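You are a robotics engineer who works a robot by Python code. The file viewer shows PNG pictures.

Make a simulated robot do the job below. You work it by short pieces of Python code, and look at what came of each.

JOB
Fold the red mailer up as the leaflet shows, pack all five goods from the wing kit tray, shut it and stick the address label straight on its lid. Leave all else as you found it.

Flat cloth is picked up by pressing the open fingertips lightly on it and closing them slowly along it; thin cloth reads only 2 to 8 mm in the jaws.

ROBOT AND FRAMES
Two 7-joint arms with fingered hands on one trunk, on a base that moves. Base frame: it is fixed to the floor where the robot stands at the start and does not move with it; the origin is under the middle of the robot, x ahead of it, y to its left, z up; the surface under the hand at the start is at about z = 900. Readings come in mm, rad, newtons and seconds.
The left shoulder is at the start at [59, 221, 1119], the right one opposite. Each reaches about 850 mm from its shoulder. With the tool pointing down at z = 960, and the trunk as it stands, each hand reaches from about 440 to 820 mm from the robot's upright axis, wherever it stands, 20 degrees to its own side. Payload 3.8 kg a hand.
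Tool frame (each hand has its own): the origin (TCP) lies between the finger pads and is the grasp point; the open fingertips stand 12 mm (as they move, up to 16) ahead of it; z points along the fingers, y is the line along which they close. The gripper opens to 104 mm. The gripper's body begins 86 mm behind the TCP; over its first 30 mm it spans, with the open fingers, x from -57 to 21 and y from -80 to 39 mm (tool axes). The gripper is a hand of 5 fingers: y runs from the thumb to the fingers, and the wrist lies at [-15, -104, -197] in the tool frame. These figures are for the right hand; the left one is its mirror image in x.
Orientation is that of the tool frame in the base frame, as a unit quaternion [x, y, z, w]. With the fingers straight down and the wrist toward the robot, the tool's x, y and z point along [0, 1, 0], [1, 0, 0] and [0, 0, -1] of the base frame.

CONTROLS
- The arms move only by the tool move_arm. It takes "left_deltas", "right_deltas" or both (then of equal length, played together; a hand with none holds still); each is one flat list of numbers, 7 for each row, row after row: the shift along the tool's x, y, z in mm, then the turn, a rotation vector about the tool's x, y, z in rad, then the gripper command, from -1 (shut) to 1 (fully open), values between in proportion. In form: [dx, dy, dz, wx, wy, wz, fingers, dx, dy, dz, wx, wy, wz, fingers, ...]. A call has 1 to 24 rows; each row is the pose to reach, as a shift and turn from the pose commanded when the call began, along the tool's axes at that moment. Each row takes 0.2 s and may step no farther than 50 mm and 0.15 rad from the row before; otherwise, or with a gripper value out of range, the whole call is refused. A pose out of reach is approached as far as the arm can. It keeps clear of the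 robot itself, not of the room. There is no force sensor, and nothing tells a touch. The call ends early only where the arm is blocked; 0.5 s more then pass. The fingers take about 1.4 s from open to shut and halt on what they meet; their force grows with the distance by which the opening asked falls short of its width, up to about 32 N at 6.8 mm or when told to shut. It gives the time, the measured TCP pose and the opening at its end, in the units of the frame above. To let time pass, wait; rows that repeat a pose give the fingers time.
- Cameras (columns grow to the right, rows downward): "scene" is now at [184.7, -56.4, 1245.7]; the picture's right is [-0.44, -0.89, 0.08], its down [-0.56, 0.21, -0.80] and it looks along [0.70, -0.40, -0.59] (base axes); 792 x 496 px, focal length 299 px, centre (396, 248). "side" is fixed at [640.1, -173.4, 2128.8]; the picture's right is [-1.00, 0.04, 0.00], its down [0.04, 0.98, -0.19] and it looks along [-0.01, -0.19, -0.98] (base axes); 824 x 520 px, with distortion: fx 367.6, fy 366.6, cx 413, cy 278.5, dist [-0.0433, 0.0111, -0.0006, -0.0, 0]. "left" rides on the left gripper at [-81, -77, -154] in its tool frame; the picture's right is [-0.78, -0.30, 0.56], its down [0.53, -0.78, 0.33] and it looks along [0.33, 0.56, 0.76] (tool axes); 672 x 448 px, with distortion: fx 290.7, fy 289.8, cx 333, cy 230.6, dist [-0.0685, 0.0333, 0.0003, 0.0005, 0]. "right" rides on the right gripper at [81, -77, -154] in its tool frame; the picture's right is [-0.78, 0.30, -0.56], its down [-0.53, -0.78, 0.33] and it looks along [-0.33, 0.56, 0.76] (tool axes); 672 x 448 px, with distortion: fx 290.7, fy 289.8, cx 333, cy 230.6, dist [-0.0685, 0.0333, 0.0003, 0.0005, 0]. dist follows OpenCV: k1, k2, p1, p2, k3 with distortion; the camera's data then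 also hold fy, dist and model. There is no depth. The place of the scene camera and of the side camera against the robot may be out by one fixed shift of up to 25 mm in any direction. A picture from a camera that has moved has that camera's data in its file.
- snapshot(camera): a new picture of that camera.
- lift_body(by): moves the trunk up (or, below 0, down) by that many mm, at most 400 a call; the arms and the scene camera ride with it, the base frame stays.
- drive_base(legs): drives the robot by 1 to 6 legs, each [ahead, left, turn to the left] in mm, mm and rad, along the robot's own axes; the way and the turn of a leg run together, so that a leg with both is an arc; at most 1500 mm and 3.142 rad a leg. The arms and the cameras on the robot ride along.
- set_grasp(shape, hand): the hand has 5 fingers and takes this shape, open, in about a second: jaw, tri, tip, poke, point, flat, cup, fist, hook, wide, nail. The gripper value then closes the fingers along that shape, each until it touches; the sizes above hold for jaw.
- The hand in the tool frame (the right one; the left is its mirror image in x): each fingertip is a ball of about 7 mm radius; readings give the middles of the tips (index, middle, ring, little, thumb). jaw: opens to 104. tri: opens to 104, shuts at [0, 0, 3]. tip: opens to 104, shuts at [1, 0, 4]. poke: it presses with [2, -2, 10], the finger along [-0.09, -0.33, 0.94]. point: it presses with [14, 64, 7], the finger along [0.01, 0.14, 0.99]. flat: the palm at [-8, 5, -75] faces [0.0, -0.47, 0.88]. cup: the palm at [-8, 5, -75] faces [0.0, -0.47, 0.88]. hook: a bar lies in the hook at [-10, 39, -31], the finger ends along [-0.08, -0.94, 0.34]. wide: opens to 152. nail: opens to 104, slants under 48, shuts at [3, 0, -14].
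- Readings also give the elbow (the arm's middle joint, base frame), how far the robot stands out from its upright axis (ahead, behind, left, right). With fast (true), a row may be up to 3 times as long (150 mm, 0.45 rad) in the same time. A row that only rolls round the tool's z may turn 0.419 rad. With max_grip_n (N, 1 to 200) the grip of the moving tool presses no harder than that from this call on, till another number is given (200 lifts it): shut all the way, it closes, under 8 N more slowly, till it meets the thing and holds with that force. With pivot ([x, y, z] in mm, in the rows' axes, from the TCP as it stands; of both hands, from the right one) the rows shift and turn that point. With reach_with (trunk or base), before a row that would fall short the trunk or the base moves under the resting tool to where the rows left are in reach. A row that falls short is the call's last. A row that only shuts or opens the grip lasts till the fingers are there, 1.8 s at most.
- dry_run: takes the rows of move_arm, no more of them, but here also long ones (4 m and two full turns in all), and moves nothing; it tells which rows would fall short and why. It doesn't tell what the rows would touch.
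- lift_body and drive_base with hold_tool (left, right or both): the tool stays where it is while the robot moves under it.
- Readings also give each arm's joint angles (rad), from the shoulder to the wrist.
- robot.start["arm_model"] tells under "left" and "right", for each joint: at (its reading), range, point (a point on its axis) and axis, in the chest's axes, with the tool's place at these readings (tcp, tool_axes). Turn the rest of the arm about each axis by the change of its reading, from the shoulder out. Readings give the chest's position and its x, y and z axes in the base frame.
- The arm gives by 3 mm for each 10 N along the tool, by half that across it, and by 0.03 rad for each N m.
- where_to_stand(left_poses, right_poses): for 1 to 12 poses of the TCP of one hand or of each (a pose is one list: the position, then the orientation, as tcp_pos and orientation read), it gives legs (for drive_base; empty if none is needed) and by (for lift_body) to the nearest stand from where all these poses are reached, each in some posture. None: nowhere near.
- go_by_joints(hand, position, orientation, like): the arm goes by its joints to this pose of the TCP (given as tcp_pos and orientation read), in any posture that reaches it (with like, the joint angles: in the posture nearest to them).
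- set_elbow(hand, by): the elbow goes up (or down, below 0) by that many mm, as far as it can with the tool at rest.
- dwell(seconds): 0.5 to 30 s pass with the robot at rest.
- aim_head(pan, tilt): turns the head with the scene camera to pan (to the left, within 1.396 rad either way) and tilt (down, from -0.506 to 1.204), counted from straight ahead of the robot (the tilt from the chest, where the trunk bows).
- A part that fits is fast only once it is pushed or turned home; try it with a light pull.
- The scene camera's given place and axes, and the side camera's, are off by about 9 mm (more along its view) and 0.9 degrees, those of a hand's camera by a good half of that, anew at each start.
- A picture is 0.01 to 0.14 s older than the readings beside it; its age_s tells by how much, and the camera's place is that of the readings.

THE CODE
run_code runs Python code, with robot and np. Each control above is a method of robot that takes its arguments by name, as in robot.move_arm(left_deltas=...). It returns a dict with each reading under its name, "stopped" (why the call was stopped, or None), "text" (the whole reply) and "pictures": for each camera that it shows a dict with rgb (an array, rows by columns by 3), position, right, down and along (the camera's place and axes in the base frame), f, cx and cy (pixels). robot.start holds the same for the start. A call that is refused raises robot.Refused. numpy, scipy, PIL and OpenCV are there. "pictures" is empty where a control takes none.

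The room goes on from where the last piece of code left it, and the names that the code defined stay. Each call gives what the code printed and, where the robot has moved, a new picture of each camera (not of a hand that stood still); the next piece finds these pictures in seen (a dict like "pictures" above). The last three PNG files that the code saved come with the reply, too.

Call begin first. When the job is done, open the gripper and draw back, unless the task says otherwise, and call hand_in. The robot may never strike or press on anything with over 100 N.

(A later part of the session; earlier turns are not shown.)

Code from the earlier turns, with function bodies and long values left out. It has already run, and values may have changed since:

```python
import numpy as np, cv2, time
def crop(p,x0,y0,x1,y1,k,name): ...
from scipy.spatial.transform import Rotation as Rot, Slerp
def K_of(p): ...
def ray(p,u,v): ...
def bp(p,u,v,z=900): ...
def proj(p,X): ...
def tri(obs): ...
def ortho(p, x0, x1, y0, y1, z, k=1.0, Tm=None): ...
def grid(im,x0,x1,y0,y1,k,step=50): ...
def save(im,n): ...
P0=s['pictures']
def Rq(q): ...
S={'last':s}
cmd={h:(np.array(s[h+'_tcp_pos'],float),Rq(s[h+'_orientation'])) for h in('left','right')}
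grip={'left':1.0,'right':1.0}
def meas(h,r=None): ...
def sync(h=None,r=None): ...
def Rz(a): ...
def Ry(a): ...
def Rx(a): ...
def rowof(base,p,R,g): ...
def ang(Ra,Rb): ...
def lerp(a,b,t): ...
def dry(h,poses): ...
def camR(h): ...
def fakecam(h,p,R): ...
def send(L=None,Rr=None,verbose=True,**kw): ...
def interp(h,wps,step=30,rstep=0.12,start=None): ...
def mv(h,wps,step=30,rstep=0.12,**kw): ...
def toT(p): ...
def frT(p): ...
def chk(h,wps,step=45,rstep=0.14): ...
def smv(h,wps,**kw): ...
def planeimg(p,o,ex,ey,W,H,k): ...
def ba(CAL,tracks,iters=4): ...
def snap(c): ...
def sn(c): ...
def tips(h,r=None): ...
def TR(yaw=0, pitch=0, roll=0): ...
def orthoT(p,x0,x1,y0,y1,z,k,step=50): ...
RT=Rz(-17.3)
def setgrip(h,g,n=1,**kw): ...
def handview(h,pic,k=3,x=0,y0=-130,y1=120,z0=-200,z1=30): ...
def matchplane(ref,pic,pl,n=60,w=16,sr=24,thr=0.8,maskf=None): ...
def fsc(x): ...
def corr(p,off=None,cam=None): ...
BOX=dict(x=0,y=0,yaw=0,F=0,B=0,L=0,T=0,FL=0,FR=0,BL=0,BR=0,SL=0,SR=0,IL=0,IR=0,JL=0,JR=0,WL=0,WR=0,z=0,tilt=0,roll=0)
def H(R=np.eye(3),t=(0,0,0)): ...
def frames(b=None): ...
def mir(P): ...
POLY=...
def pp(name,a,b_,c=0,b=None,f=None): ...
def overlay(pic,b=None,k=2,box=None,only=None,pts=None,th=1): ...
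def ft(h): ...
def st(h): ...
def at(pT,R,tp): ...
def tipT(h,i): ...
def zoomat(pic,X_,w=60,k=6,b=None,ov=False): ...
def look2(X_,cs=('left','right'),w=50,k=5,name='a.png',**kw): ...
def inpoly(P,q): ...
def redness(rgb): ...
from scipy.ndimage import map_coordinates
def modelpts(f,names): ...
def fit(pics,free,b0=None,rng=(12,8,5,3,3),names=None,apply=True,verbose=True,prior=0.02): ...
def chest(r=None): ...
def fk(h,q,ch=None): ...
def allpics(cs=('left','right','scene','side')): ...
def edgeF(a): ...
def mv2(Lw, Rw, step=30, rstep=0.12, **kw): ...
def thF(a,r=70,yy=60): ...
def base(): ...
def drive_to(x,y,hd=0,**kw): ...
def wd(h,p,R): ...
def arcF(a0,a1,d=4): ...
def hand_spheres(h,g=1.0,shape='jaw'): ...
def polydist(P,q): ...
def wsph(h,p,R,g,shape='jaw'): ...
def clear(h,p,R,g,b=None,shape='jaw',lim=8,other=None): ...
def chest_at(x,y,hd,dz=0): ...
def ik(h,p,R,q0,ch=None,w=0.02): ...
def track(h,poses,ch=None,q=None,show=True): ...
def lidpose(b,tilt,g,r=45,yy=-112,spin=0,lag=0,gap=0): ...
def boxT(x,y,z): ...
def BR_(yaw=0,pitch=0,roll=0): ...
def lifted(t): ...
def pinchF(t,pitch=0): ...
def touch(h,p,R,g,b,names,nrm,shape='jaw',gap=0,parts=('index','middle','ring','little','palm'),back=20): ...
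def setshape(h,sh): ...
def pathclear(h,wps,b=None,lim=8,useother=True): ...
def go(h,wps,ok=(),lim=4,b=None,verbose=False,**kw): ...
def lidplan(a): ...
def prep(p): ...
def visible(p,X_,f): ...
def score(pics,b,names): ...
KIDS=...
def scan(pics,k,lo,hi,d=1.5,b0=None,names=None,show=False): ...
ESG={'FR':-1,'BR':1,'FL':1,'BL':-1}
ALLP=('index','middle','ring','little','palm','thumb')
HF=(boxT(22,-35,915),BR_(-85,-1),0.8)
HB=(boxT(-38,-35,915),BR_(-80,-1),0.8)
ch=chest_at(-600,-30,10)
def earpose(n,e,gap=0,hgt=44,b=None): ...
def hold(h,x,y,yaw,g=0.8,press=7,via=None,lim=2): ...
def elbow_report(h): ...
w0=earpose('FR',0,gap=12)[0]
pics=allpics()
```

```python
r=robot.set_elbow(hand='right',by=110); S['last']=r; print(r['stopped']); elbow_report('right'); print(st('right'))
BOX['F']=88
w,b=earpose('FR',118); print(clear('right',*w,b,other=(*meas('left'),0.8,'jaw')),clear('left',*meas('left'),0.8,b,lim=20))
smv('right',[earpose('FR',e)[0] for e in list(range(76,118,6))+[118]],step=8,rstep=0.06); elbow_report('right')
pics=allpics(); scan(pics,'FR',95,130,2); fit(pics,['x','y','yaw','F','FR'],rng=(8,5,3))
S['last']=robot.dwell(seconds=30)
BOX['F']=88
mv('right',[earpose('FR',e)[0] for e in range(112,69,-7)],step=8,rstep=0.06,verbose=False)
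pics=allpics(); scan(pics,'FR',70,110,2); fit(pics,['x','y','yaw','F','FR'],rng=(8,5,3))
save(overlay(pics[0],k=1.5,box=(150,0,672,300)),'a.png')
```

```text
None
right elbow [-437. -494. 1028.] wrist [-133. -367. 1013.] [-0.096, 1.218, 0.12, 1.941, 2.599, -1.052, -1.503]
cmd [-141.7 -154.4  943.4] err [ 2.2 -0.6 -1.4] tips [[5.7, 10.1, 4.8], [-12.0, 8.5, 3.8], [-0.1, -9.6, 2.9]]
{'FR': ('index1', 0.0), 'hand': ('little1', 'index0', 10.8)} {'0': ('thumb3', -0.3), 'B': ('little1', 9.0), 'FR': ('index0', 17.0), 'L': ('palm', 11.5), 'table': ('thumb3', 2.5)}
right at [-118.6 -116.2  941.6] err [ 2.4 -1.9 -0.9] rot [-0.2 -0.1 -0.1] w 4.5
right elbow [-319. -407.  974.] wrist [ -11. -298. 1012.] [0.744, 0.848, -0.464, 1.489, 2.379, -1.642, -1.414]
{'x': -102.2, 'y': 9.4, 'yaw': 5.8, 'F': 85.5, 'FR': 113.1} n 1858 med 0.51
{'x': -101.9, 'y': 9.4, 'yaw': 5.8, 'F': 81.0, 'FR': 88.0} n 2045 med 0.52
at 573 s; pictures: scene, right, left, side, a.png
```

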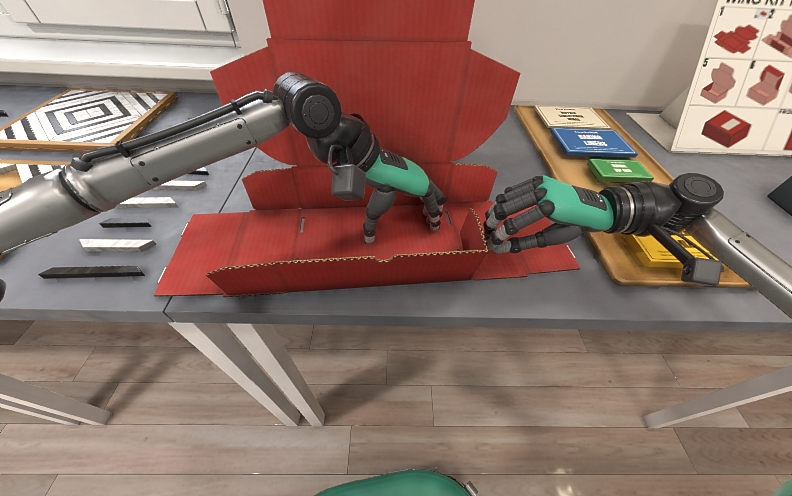

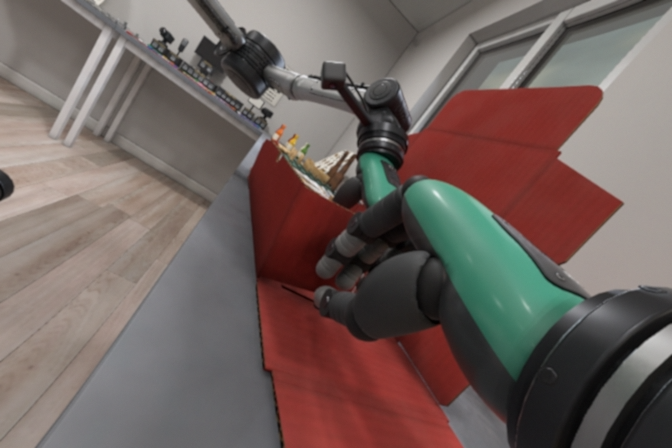

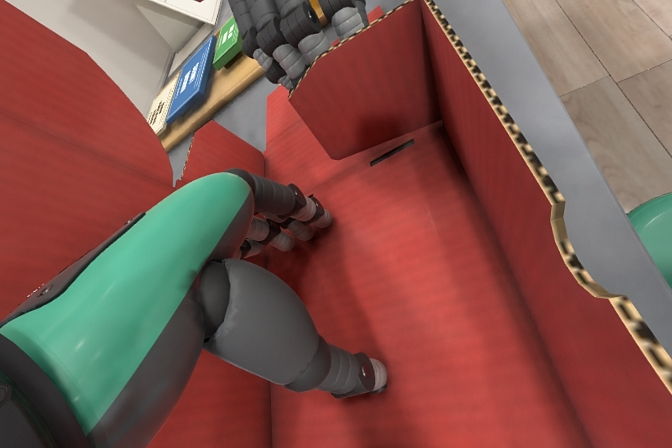

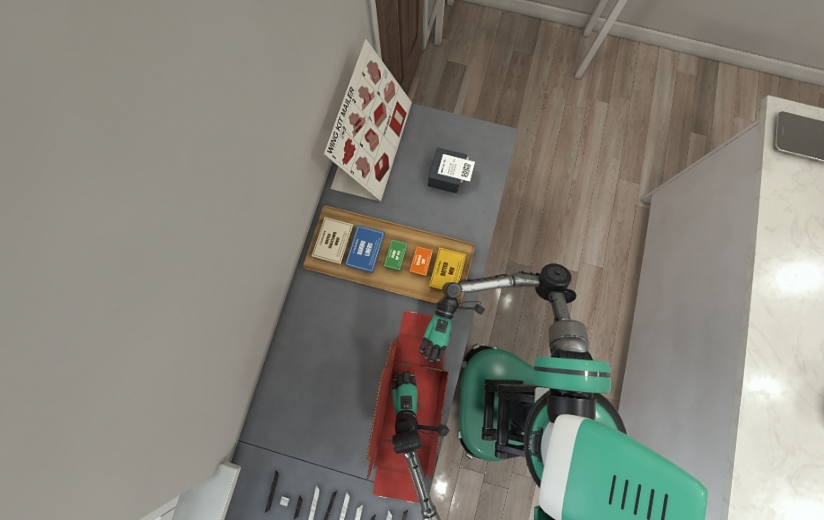

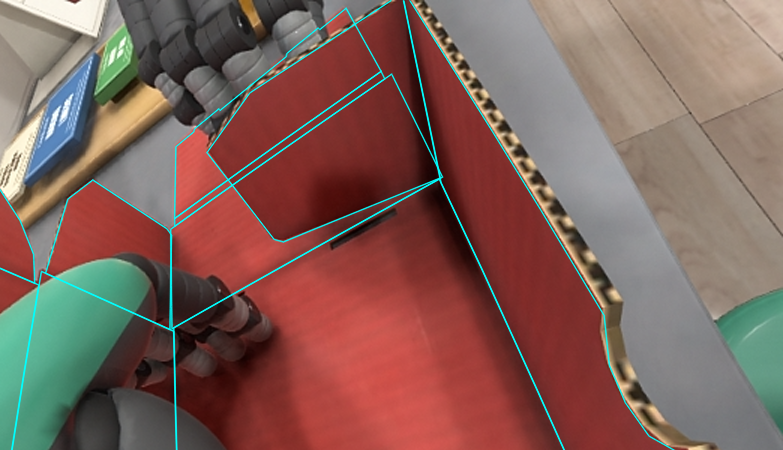

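```python
p,R=cmd['right']
go('right',[(p+RT@np.array([0,-45,15]),R)],step=20,lim=1,ok=('FR',))
hold('left',-38,-22,-80,via=[(boxT(-10,-25,935),BR_(-80,-1),0.8)])
w0=earpose('BR',0,gap=10)[0]
wps=[(w0[0]+RT@np.array([-60,-62,25]),w0[1]),(w0[0]+RT@np.array([0,-50,12]),w0[1]),w0]
print([round(wd('right',*w[:2])) for w in wps])
r=robot.set_elbow(hand='right',by=60); S['last']=r; elbow_report('right')
go('right',wps,step=25,verbose=True); elbow_report('right')
```

```text
left at [-133.6  -17.9  912.2] err [ 3.8 -1.5  4.2] rot [-1.3 -1.1  0.1] w 91.4
[563, 617, 605]
right elbow [-444. -505. 1057.] wrist [-129. -412. 1026.] [-0.283, 1.306, 0.309, 1.859, 2.724, -1.155, -1.578]
right at [  30.2 -165.8  940.5] err [ 2.4  0.  -0.8] rot [-0.2  0.1  0.2] w 4.7
right elbow [-239. -343. 1028.] wrist [  88. -370. 1010.] [1.216, 0.642, -0.634, 0.653, 2.26, -1.791, -1.6]
at 581 s; pictures: scene, right, left, side
```

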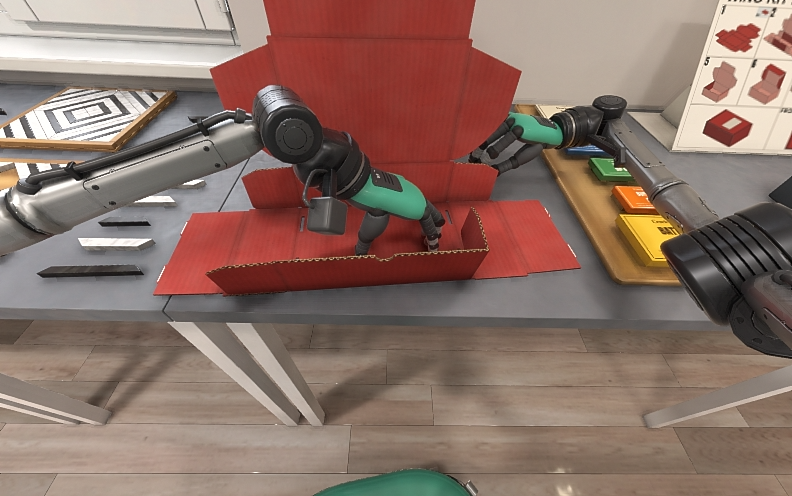

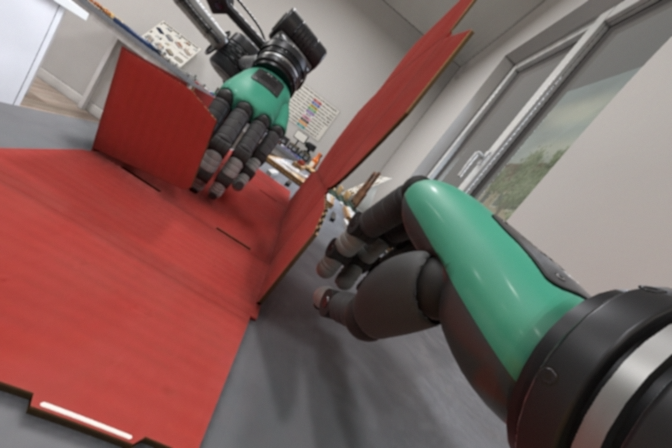

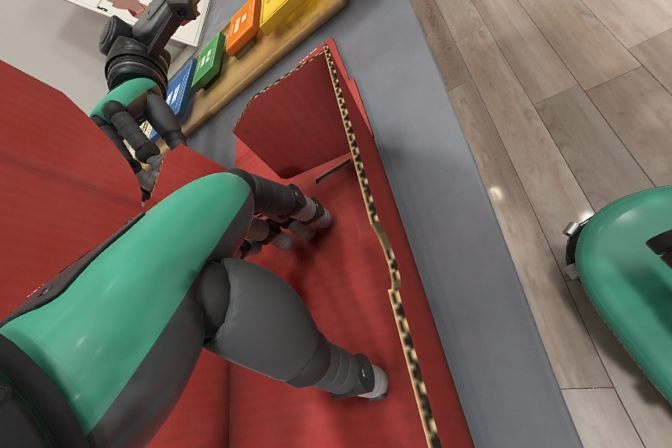

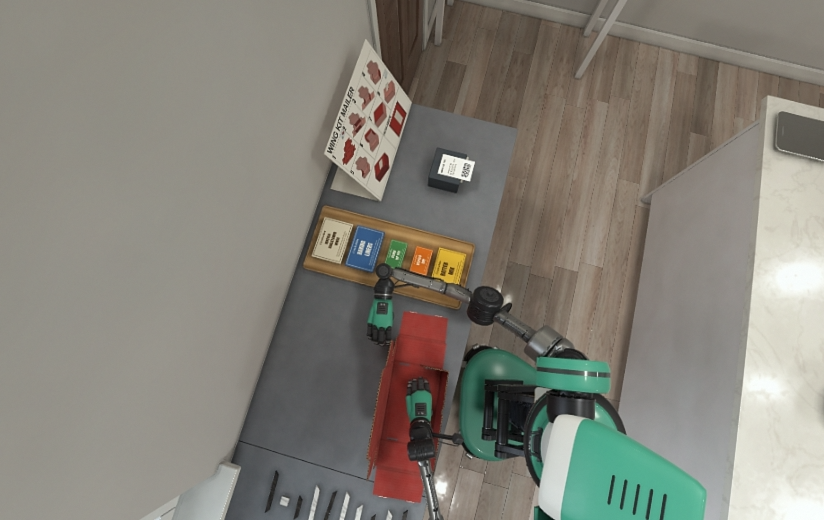

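```python
for e in(90,120):
    w,b=earpose('BR',e); print(clear('right',*w,b,other=(*meas('left'),0.8,'jaw')),clear('left',*meas('left'),0.8,b,lim=12))
smv('right',[earpose('BR',e)[0] for e in list(range(0,118,6))+[119]],step=8,rstep=0.06); elbow_report('right')
pics=allpics(); scan(pics,'BR',95,130,2); fit(pics,['x','y','yaw','F','FR','B','BR'],rng=(5,3))
S['last']=robot.dwell(seconds=30)
Bsave=BOX['B']; BOX['B']=88.5
mv('right',[earpose('BR',e)[0] for e in range(112,69,-7)],step=8,rstep=0.06,verbose=False)
pics=allpics(); scan(pics,'B',78,94,1); scan(pics,'BR',70,110,2); fit(pics,['x','y','yaw','F','FR','B','BR'],rng=(5,3))
save(overlay(pics[2],k=2.2,box=(140,60,640,330)),'a.png')
```

```text
{'BR': ('index1', -0.0)} {'0': ('thumb3', -0.7), 'table': ('thumb3', 2.1)}
{'BR': ('index1', 0.0), 'hand': ('index1', 'ring0', 19.0)} {'0': ('thumb3', -0.7), 'BR': ('ring0', 7.3), 'table': ('thumb3', 2.1)}
right at [ -62.7 -108.3  942.7] err [ 2.9 -3.7 -0.8] rot [ 0.2 -0.1 -0.3] w 4.0
right elbow [-408. -485. 1017.] wrist [-129. -310. 1010.] [0.206, 1.194, -0.209, 1.991, 2.421, -0.569, -1.297]
{'x': -111.9, 'y': 12.9, 'yaw': 4.0, 'F': 80.9, 'FR': 87.6, 'B': 86.0, 'BR': 107.9} n 1844 med 0.72
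{'x': -113.9, 'y': 15.7, 'yaw': 4.4, 'F': 80.7, 'FR': 87.6, 'B': 78.2, 'BR': 88.3} n 1819 med 0.51
at 618 s; pictures: scene, right, side, a.png
```

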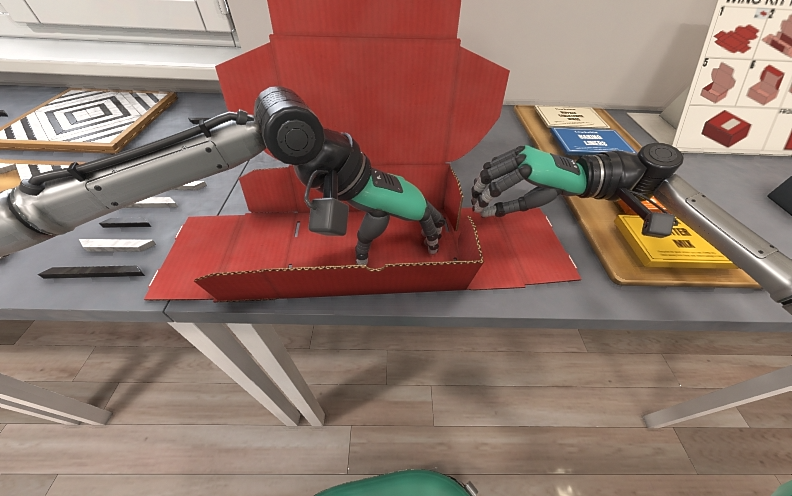

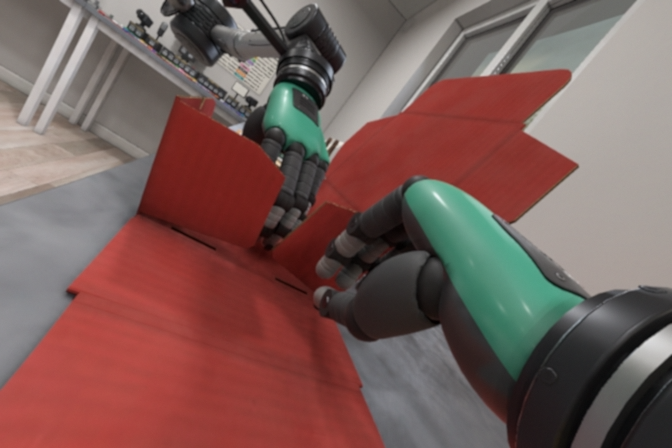

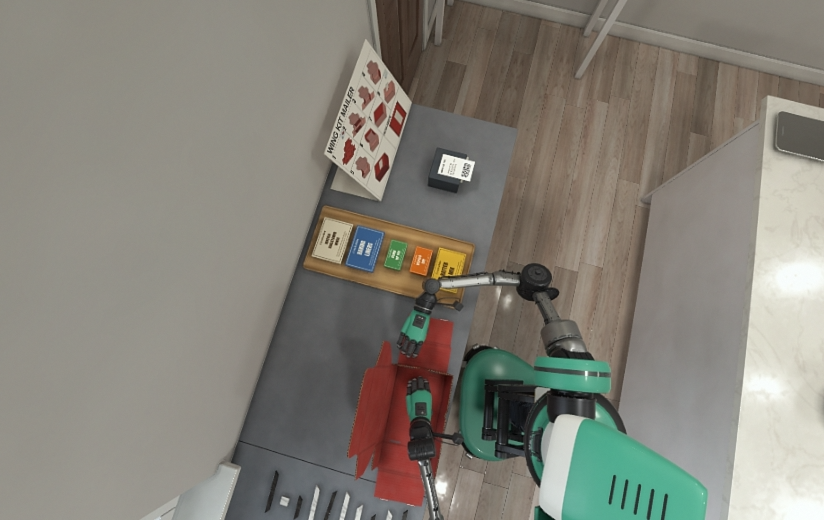

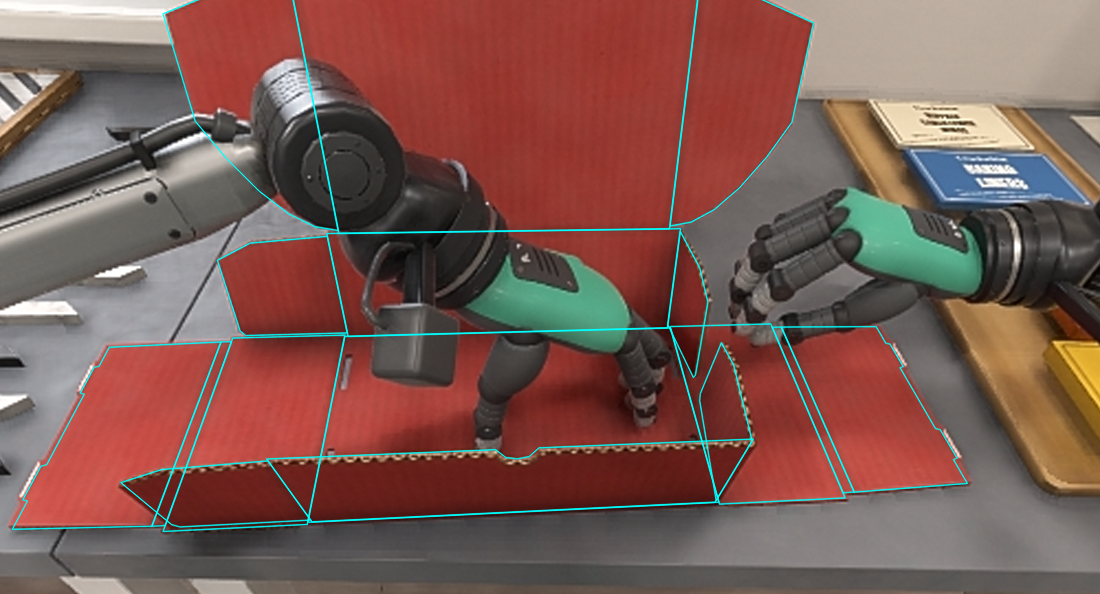

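```python
p,R=cmd['right']
go('right',[(p+RT@np.array([10,-40,8]),R)],step=20,lim=1,ok=('BR',))
print(st('left'))
hold('left',-20,-10,-80,press=9)
def wallpushB(a,gap=0,h='right'):
    sg=1 if h=='right' else -1
    b={'B':a}; f=frames(b); R=BR_(100*sg,44); p=pp('B',55,-100*sg,-8.5,f=f)-R@np.array([6*sg,9,4])
    return (touch(h,p,R,-0.9,b,['B','L','WR','WL'],f['B'][:3,2],parts=ALLP,gap=gap,back=45),R,-0.9),b
w0=wallpushB(78,gap=8)[0]
wps=[(w0[0]+RT@np.array([-12,-85,0]),BR_(92,44)),w0]
print([round(wd('right',*w[:2])) for w in wps],clear('right',*wallpushB(92)[0],{'B':92}))
go('right',wps,step=25,verbose=True)
mv('right',[wallpushB(a)[0] for a in (80,83,86,89,92,94)],step=5)
pics=allpics(); scan(pics,'B',82,98,1); fit(pics,['x','y','yaw','F','B','BR'],rng=(3,3))
mv('right',[wallpushB(a)[0] for a in (91,88,85,82,79,76,73)],step=3)
pics=allpics(); scan(pics,'B',74,94,1); fit(pics,['x','y','yaw','F','B','BR'],rng=(3,3));
```

```text
cmd [-137.4  -16.3  908. ] err [ 3.7 -0.7  6.2] tips [[-5.9, 53.3, 4.6], [10.8, 54.3, 4.1], [-1.1, -51.1, 3.0]]
left at [-131.3    1.1  912.4] err [ 1.7 -3.2  6.4] rot [-1.5 -1.   0. ] w 91.8
[575, 597] {'B': ('index1', 0.2), 'L': ('index0', -0.0), 'WR': ('index0', 0.6)}
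TOO CLOSE {'WR': ('index0', 1.1)}
Traceback (most recent call last):
  File "code63", line 13, in <module>
    go('right',wps,step=25,verbose=True)
    ~~^^^^^^^^^^^^^^^^^^^^^^^^^^^^^^^^^^
  File "code44", line 15, in go
    if bad: print('TOO CLOSE',bad); raise RuntimeError('clearance')
                                    ^^^^^^^^^^^^^^^^^^^^^^^^^^^^^^^
RuntimeError: clearance
at 622 s; pictures: scene, right, left, side
```

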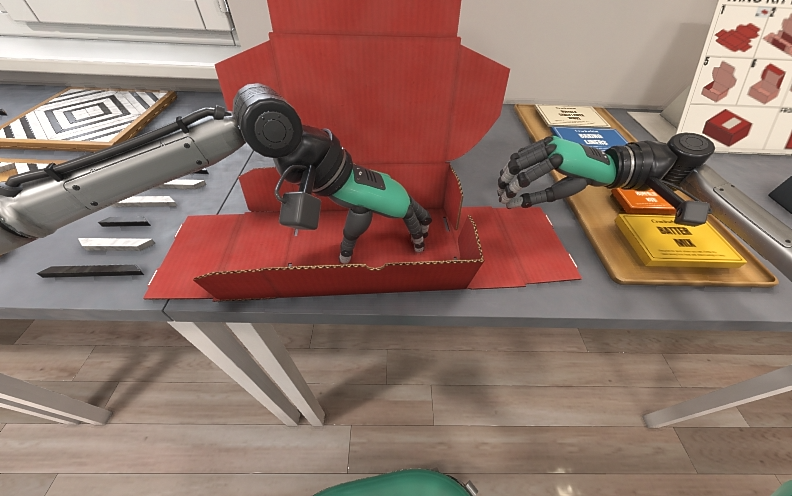

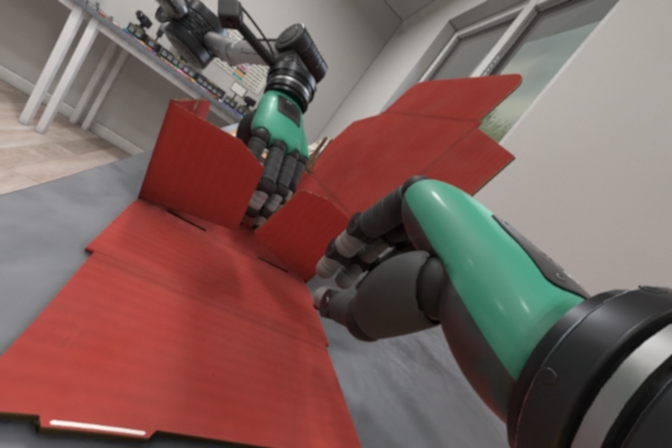

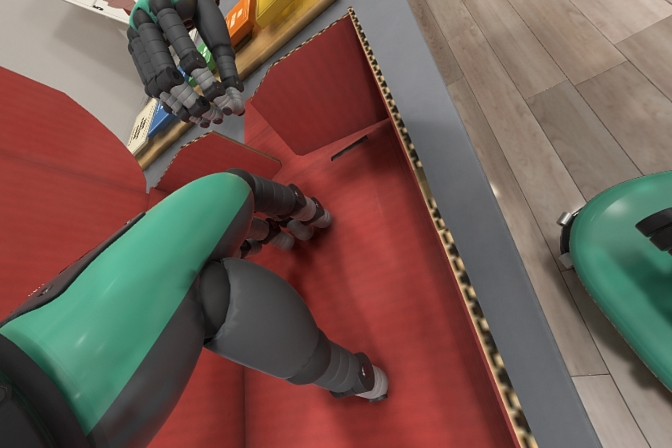

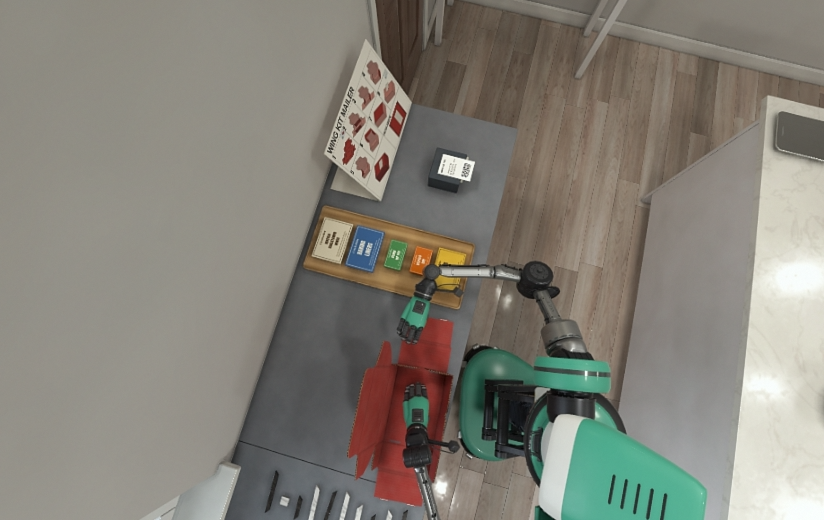

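```python
wps=[(w0[0]+RT@np.array([0,-85,-5]),BR_(92,44)),(w0[0]+RT@np.array([4,-30,-5]),BR_(97,44)),w0]
go('right',wps,step=25,verbose=True,lim=3)
mv('right',[wallpushB(a)[0] for a in (80,83,86,89,92,94)],step=5)
pics=allpics(); scan(pics,'B',82,98,1); fit(pics,['x','y','yaw','F','B','BR'],rng=(3,3))
mv('right',[wallpushB(a)[0] for a in (91,88,85,82,79,76,73)],step=3)
pics=allpics(); scan(pics,'B',74,94,1); fit(pics,['x','y','yaw','F','B','BR'],rng=(3,3));
```

```text
right at [ 28.8 -83.1 942.8] err [ 1.9 -1.3 -2. ] rot [-0.  -0.1  0.1] w 4.6
right at [ -8.3 -85.  951.4] err [ 3.3 -0.3 -2. ] rot [-0.  -0.1  0.1] w 5.1
{'x': -114.3, 'y': 16.1, 'yaw': 4.4, 'F': 80.5, 'B': 91.3, 'BR': 88.3} n 2171 med 0.53
right at [ 30.1 -81.1 940.1] err [ 1.3  0.2 -1.2] rot [-0.1 -0.3  0.1] w 5.0
{'x': -114.3, 'y': 16.0, 'yaw': 4.5, 'F': 80.5, 'B': 89.1, 'BR': 88.1} n 2190 med 0.52
at 632 s; pictures: scene, right, side
```

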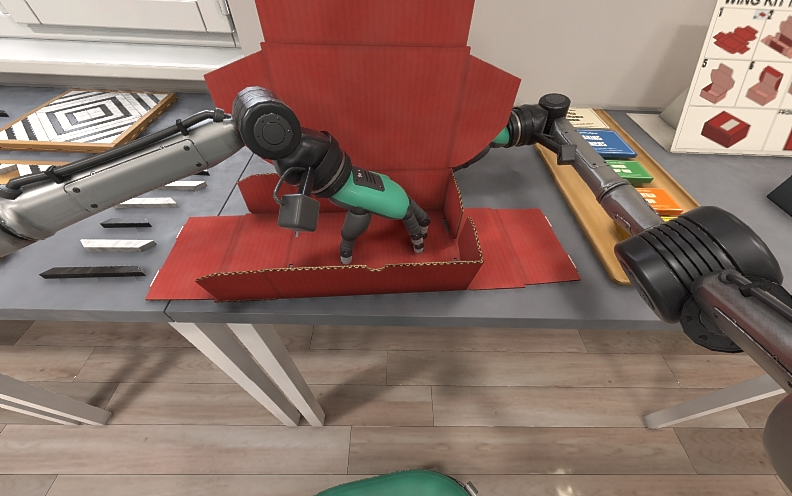

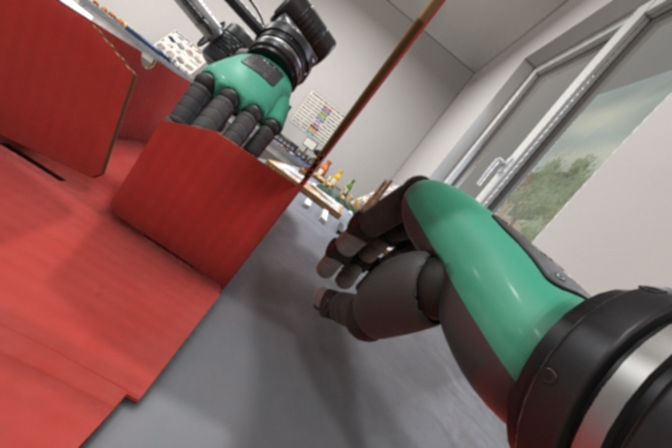

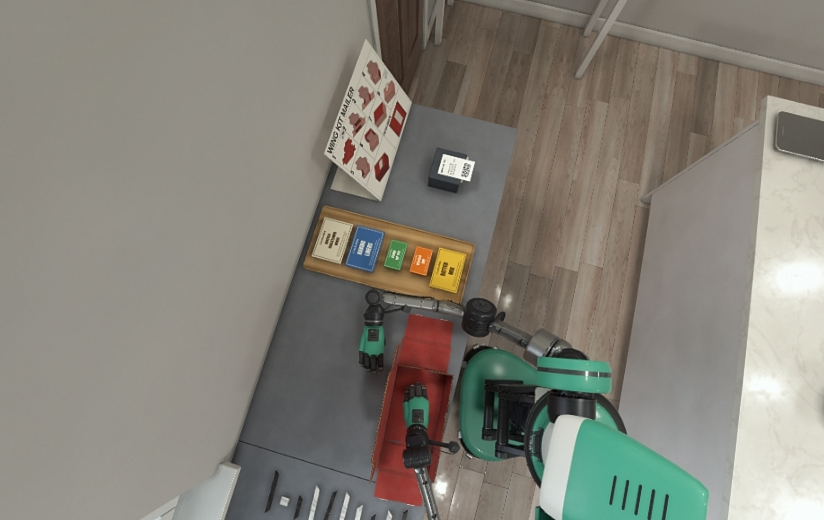

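```python
p,R=cmd['right']
go('right',[(p+RT@np.array([0,-130,5]),BR_(92,44)),(frT([-60,-280,1060]),BR_(80,25),0.8)],step=30)
mv('left',[(cmd['left'][0]+[0,0,20],None)],step=10,verbose=False)
go('left',[(cmd['left'][0]+[0,0,95],None),(frT([-190,200,1080]),BR_(-70,25))],step=30,lim=2)
drive_to(-595,15,-3)
S['last']=robot.aim_head(pan=0.05,tilt=0.7)
pics=allpics(); fit(pics,['x','y','yaw','F','B','FR','BR','FL','BL'],rng=(5,3,3))
a=orthoT(pics[3],-260,300,180,480,908,1.6); b_=orthoT(corr(P0['side'],cam='side'),-260,300,180,480,908,1.6)
save(np.hstack([b_,a]),'a.png')
```

```text
base [-593.5   19.2   -3.4] None
{'x': -114.9, 'y': 15.4, 'yaw': 4.4, 'F': 81.2, 'B': 88.9, 'FR': 87.9, 'BR': 89.0, 'FL': -0.3, 'BL': 0.6} n 2616 med 0.48
at 641 s; pictures: scene, right, left, side, a.png
```

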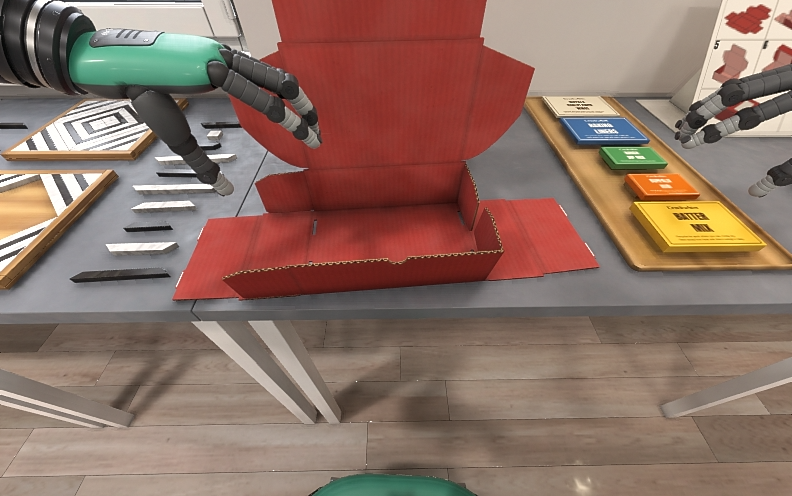

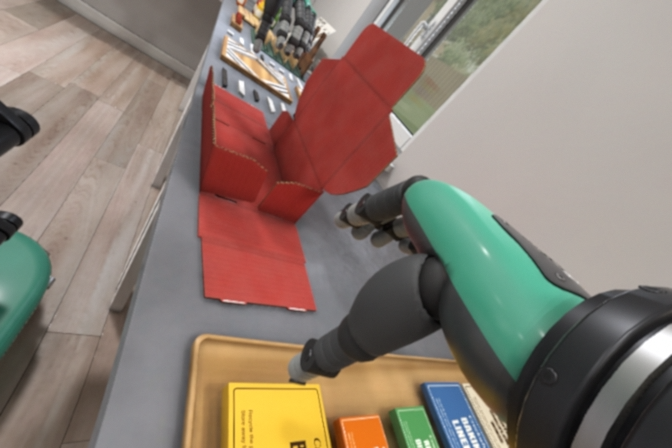

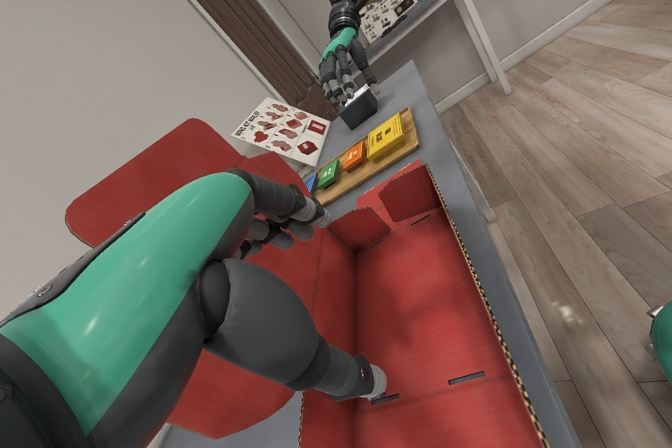

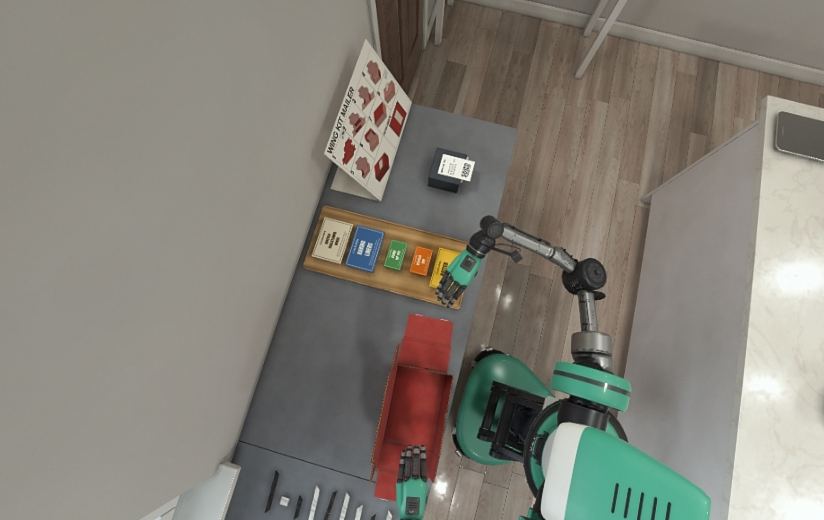

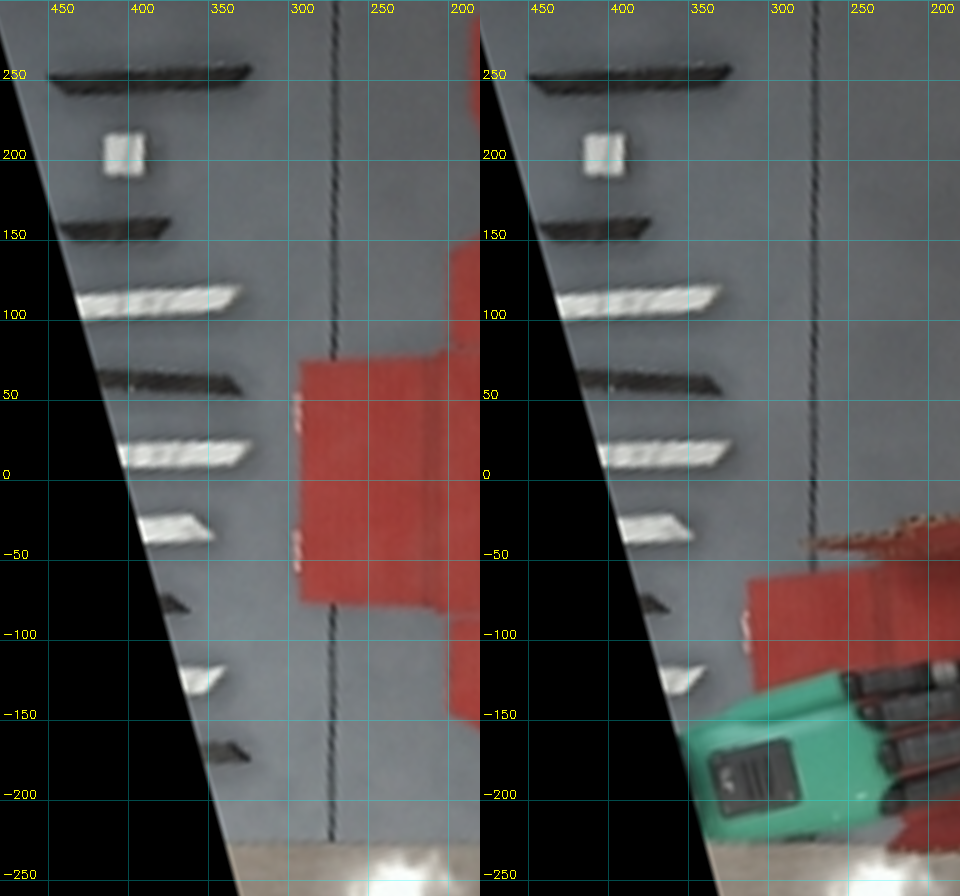

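```python
hold('right',8,35,78,press=9,via=[(boxT(0,-60,1060),BR_(78,5),0.8),(boxT(8,35,1020),BR_(78,-1),0.8)])
w0=earpose('FL',0,gap=12,hgt=38)[0]
go('left',[(w0[0]+RT@np.array([0,15,110]),w0[1],-0.9),w0],step=30,verbose=True); elbow_report('left')
r=robot.set_elbow(hand='left',by=100); S['last']=r; elbow_report('left')
BOX['F']=85
smv('left',[earpose('FL',e,hgt=38)[0] for e in range(0,71,7)],step=8,rstep=0.06); elbow_report('left')
pics=allpics(); scan(pics,'F',80,96,1.5); scan(pics,'FL',40,90,2); fit(pics,['x','y','yaw','F','FL'],rng=(5,3))
BOX['F']=87
w,b=earpose('FL',120,hgt=38); print(clear('left',*w,b,other=(*meas('right'),0.8,'jaw')),clear('right',*meas('right'),0.8,b,lim=20))
```

```text
TOO CLOSE {'hand': ('index0', 'ring2', -6.2)}
Traceback (most recent call last):
  File "code66", line 2, in <module>
    hold('right',8,35,78,press=9,via=[(boxT(0,-60,1060),BR_(78,5),0.8),(boxT(8,35,1020),BR_(78,-1),0.8)])
    ~~~~^^^^^^^^^^^^^^^^^^^^^^^^^^^^^^^^^^^^^^^^^^^^^^^^^^^^^^^^^^^^^^^^^^^^^^^^^^^^^^^^^^^^^^^^^^^^^^^^^
  File "code59", line 15, in hold
    go(h,(via or [])+[(Hh[0]+[0,0,17],Hh[1],g)],step=25,lim=lim)
    ~~^^^^^^^^^^^^^^^^^^^^^^^^^^^^^^^^^^^^^^^^^^^^^^^^^^^^^^^^^^
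  File "code44", line 15, in go
    if bad: print('TOO CLOSE',bad); raise RuntimeError('clearance')
                                    ^^^^^^^^^^^^^^^^^^^^^^^^^^^^^^^
RuntimeError: clearance
at 641 s; pictures: none, as the robot has not moved
```

```python
w0=earpose('FL',0,gap=12,hgt=38)[0]
go('left',[(w0[0]+RT@np.array([0,15,110]),w0[1],-0.9),w0],step=30,verbose=True); elbow_report('left')
hold('right',8,35,78,press=9,via=[(boxT(0,-60,1060),BR_(78,5),0.8),(boxT(8,35,1020),BR_(78,-1),0.8)])
r=robot.set_elbow(hand='left',by=100); S['last']=r; elbow_report('left')
BOX['F']=85
smv('left',[earpose('FL',e,hgt=38)[0] for e in range(0,71,7)],step=8,rstep=0.06); elbow_report('left')
pics=allpics(); scan(pics,'F',80,96,1.5); scan(pics,'FL',40,90,2); fit(pics,['x','y','yaw','F','FL'],rng=(5,3))
BOX['F']=87
w,b=earpose('FL',120,hgt=38); print(clear('left',*w,b,other=(*meas('right'),0.8,'jaw')),clear('right',*meas('right'),0.8,b,lim=20))
```

```text
left hand would fall short: row 1, 2 (row 1: joint 4, 5 at its end (1 is at the shoulder); short by 43.0 mm and 0.157 rad; the last pose is in reach with the trunk moved by 50.0 mm; with reach_with the robot looks for a place from which the rows are in reach)
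left fingertips at the last pose, as now bent (base frame): [[537.0, 156.0, 966.0], [553.0, 160.0, 966.0], [570.0, 165.0, 969.0], [581.0, 182.0, 981.0], [525.0, 234.0, 892.0]]
Traceback (most recent call last):
  File "code67", line 3, in <module>
    go('left',[(w0[0]+RT@np.array([0,15,110]),w0[1],-0.9),w0],step=30,verbose=True); elbow_report('left')
    ~~^^^^^^^^^^^^^^^^^^^^^^^^^^^^^^^^^^^^^^^^^^^^^^^^^^^^^^^^^^^^^^^^^^^^^^^^^^^^^
  File "code44", line 16, in go
    return smv(h,wps,verbose=verbose,**kw)
  File "code8", line 9, in smv
    if not ok: print(t); raise RuntimeError('unreachable')
                         ^^^^^^^^^^^^^^^^^^^^^^^^^^^^^^^^^
RuntimeError: unreachable
at 641 s; pictures: scene, side
```

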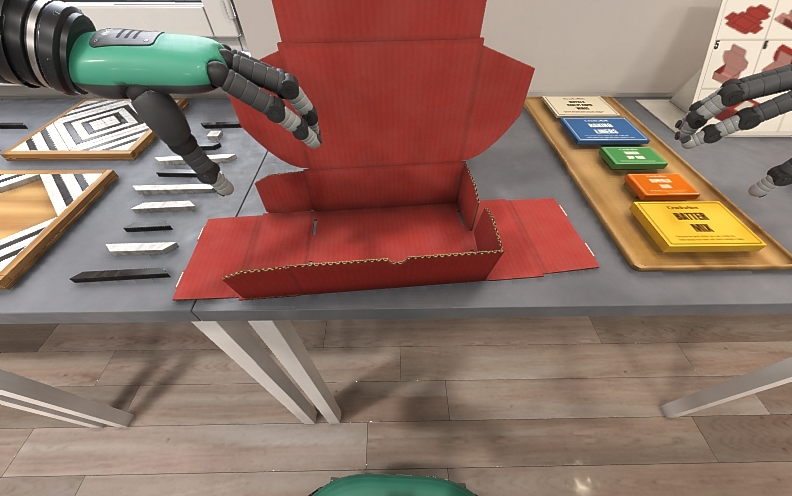

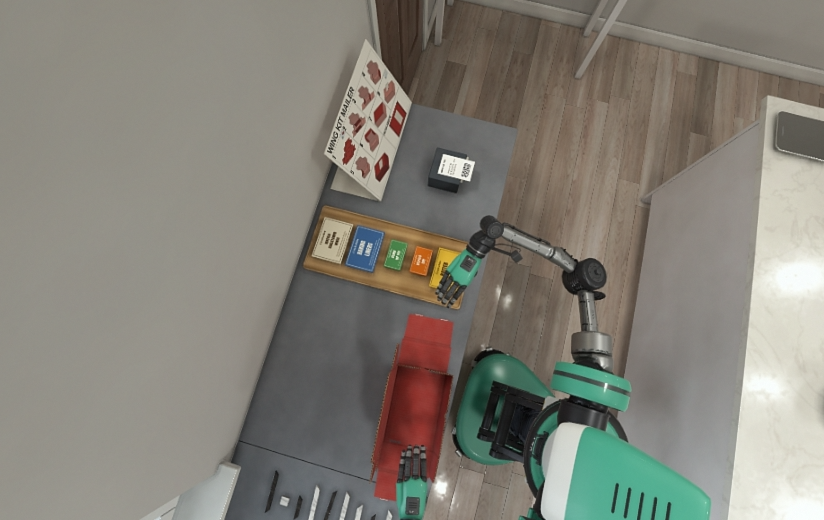

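```python
drive_to(-655,15,-2)
w0=earpose('FL',0,gap=12,hgt=38)[0]
go('left',[(w0[0]+RT@np.array([0,15,100]),w0[1],-0.9),w0],step=30,verbose=True); elbow_report('left')
hold('right',8,35,78,press=9,via=[(boxT(0,-60,1060),BR_(78,5),0.8),(boxT(8,35,1020),BR_(78,-1),0.8)])
r=robot.set_elbow(hand='left',by=100); S['last']=r; elbow_report('left')
BOX['F']=85
smv('left',[earpose('FL',e,hgt=38)[0] for e in range(0,71,7)],step=8,rstep=0.06); elbow_report('left')
pics=allpics(); scan(pics,'F',80,96,1.5); scan(pics,'FL',40,90,2); fit(pics,['x','y','yaw','F','FL'],rng=(5,3))
BOX['F']=87
w,b=earpose('FL',120,hgt=38); print(clear('left',*w,b,other=(*meas('right'),0.8,'jaw')),clear('right',*meas('right'),0.8,b,lim=20))
```

```text
base [-657.2   12.5   -1.9] None
left at [-275.8  165.7  933. ] err [-1.7 -1.1  2.9] rot [ 0.1 -0.1 -0.1] w 5.5
left elbow [-648.  516. 1083.] wrist [-372.  356. 1003.] [2.066, 1.908, -2.33, 2.4, 2.817, -0.426, -1.737]
right at [-114.7   51.6  913. ] err [-5.1  0.6  7. ] rot [ 1.4 -0.6 -0.1] w 95.7
left elbow [-649.  517. 1086.] wrist [-372.  358. 1004.] [2.073, 1.906, -2.346, 2.393, 2.822, -0.428, -1.749]
left hand would fall short: row 5, 6, 7, 8, 9, 10, 11 (row 5: joint 3, 5 at its end (1 is at the shoulder); short by 8.0 mm and 0.035 rad; another posture of the arm reaches the last pose; with reach_with the robot looks for a place from which the rows are in reach)
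left fingertips at the last pose, as now bent (base frame): [[614.0, 164.0, 944.0], [631.0, 162.0, 944.0], [649.0, 164.0, 947.0], [663.0, 169.0, 957.0], [622.0, 179.0, 930.0]]
Traceback (most recent call last):
  File "code68", line 8, in <module>
    smv('left',[earpose('FL',e,hgt=38)[0] for e in range(0,71,7)],step=8,rstep=0.06); elbow_report('left')
    ~~~^^^^^^^^^^^^^^^^^^^^^^^^^^^^^^^^^^^^^^^^^^^^^^^^^^^^^^^^^^^^^^^^^^^^^^^^^^^^^
  File "code8", line 9, in smv
    if not ok: print(t); raise RuntimeError('unreachable')
                         ^^^^^^^^^^^^^^^^^^^^^^^^^^^^^^^^^
RuntimeError: unreachable
at 653 s; pictures: scene, right, left, side
```

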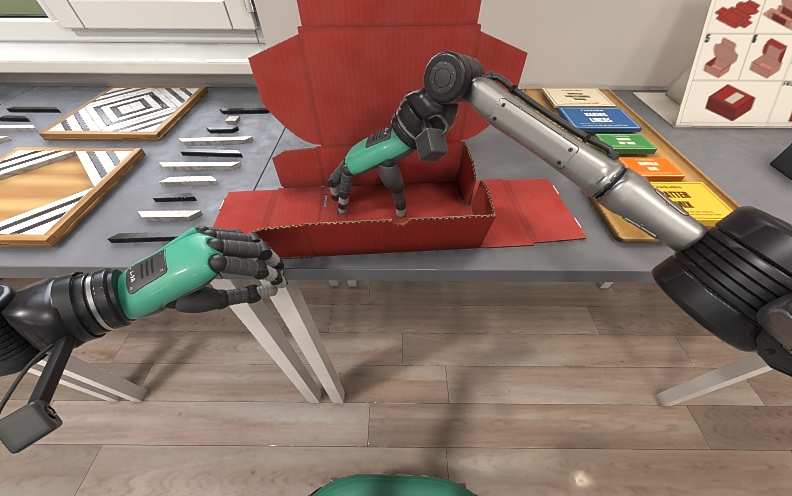

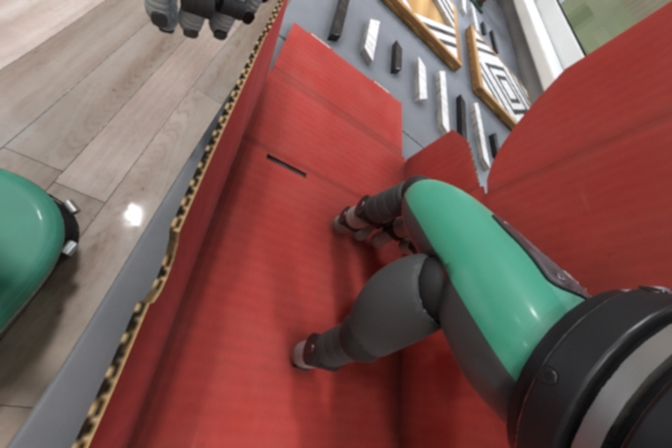

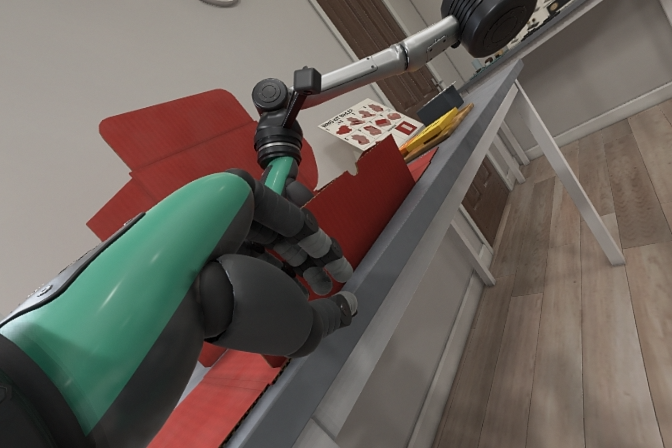

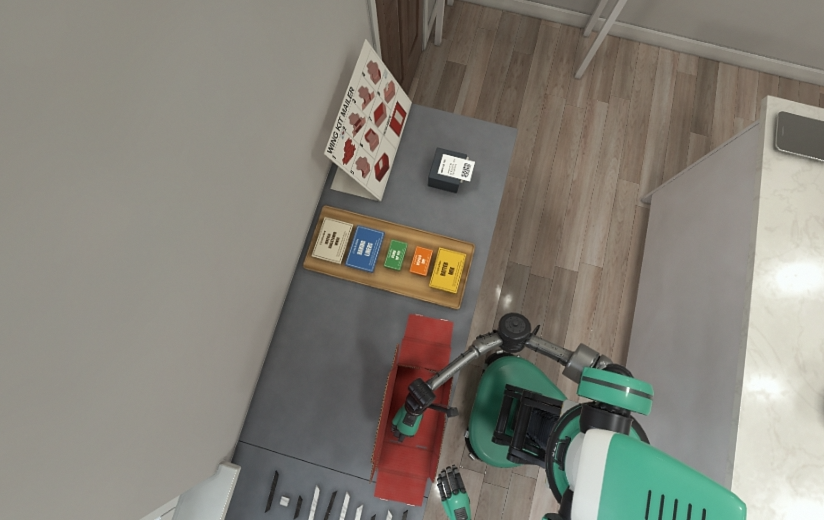

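```python
def byjoints(h,p,R,like=None):
    kw={} if like is None else {'like':[float(x) for x in like]}
    r=robot.go_by_joints(hand=h,position=[float(x) for x in p],orientation=[float(x) for x in Rot.from_matrix(R).as_quat()],**kw); sync(h,r); print(r['stopped']); elbow_report(h)
Rf=BR_(-45,30)
go('left',[(w0[0]+RT@np.array([0,15,90]),w0[1]),(frT([-260,330,1100]),Rf)],step=35); elbow_report('left')
q,e=ik('left',frT([-260,330,1100]),Rf,np.array([0.2,0.9,-0.1,2.1,1.9,-1.2,-0.8])); print(q,e,toT(fk('left',q)[2][3]))
byjoints('left',frT([-260,330,1100]),Rf,q)
wps=[(w0[0]+RT@np.array([0,15,90]),w0[1]),w0]
print(chk('left',wps+[earpose('FL',e,hgt=38)[0] for e in range(0,121,15)]))
```

```text
left elbow [-709.  502. 1124.] wrist [-396.  464. 1221.] [1.836, 2.107, -1.335, 2.269, 2.37, -0.838, -0.663]
[-0.111  0.912  1.005  2.265  1.84  -1.345 -0.33 ] 0.011816620311652199 [-612.629  479.073  972.822]
None
left elbow [-687.  502. 1073.] wrist [-394.  464. 1218.] [-0.901, 1.054, 1.504, 2.265, 2.162, -0.969, -0.524]
(True, 'every row is in reach\nleft fingertips at the last pose, as now bent (base frame): [[625.0, 125.0, 943.0], [639.0, 116.0, 943.0], [655.0, 108.0, 946.0], [670.0, 106.0, 956.0], [639.0, 135.0, 929.0]]')
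at 661 s; pictures: scene, left, side
```

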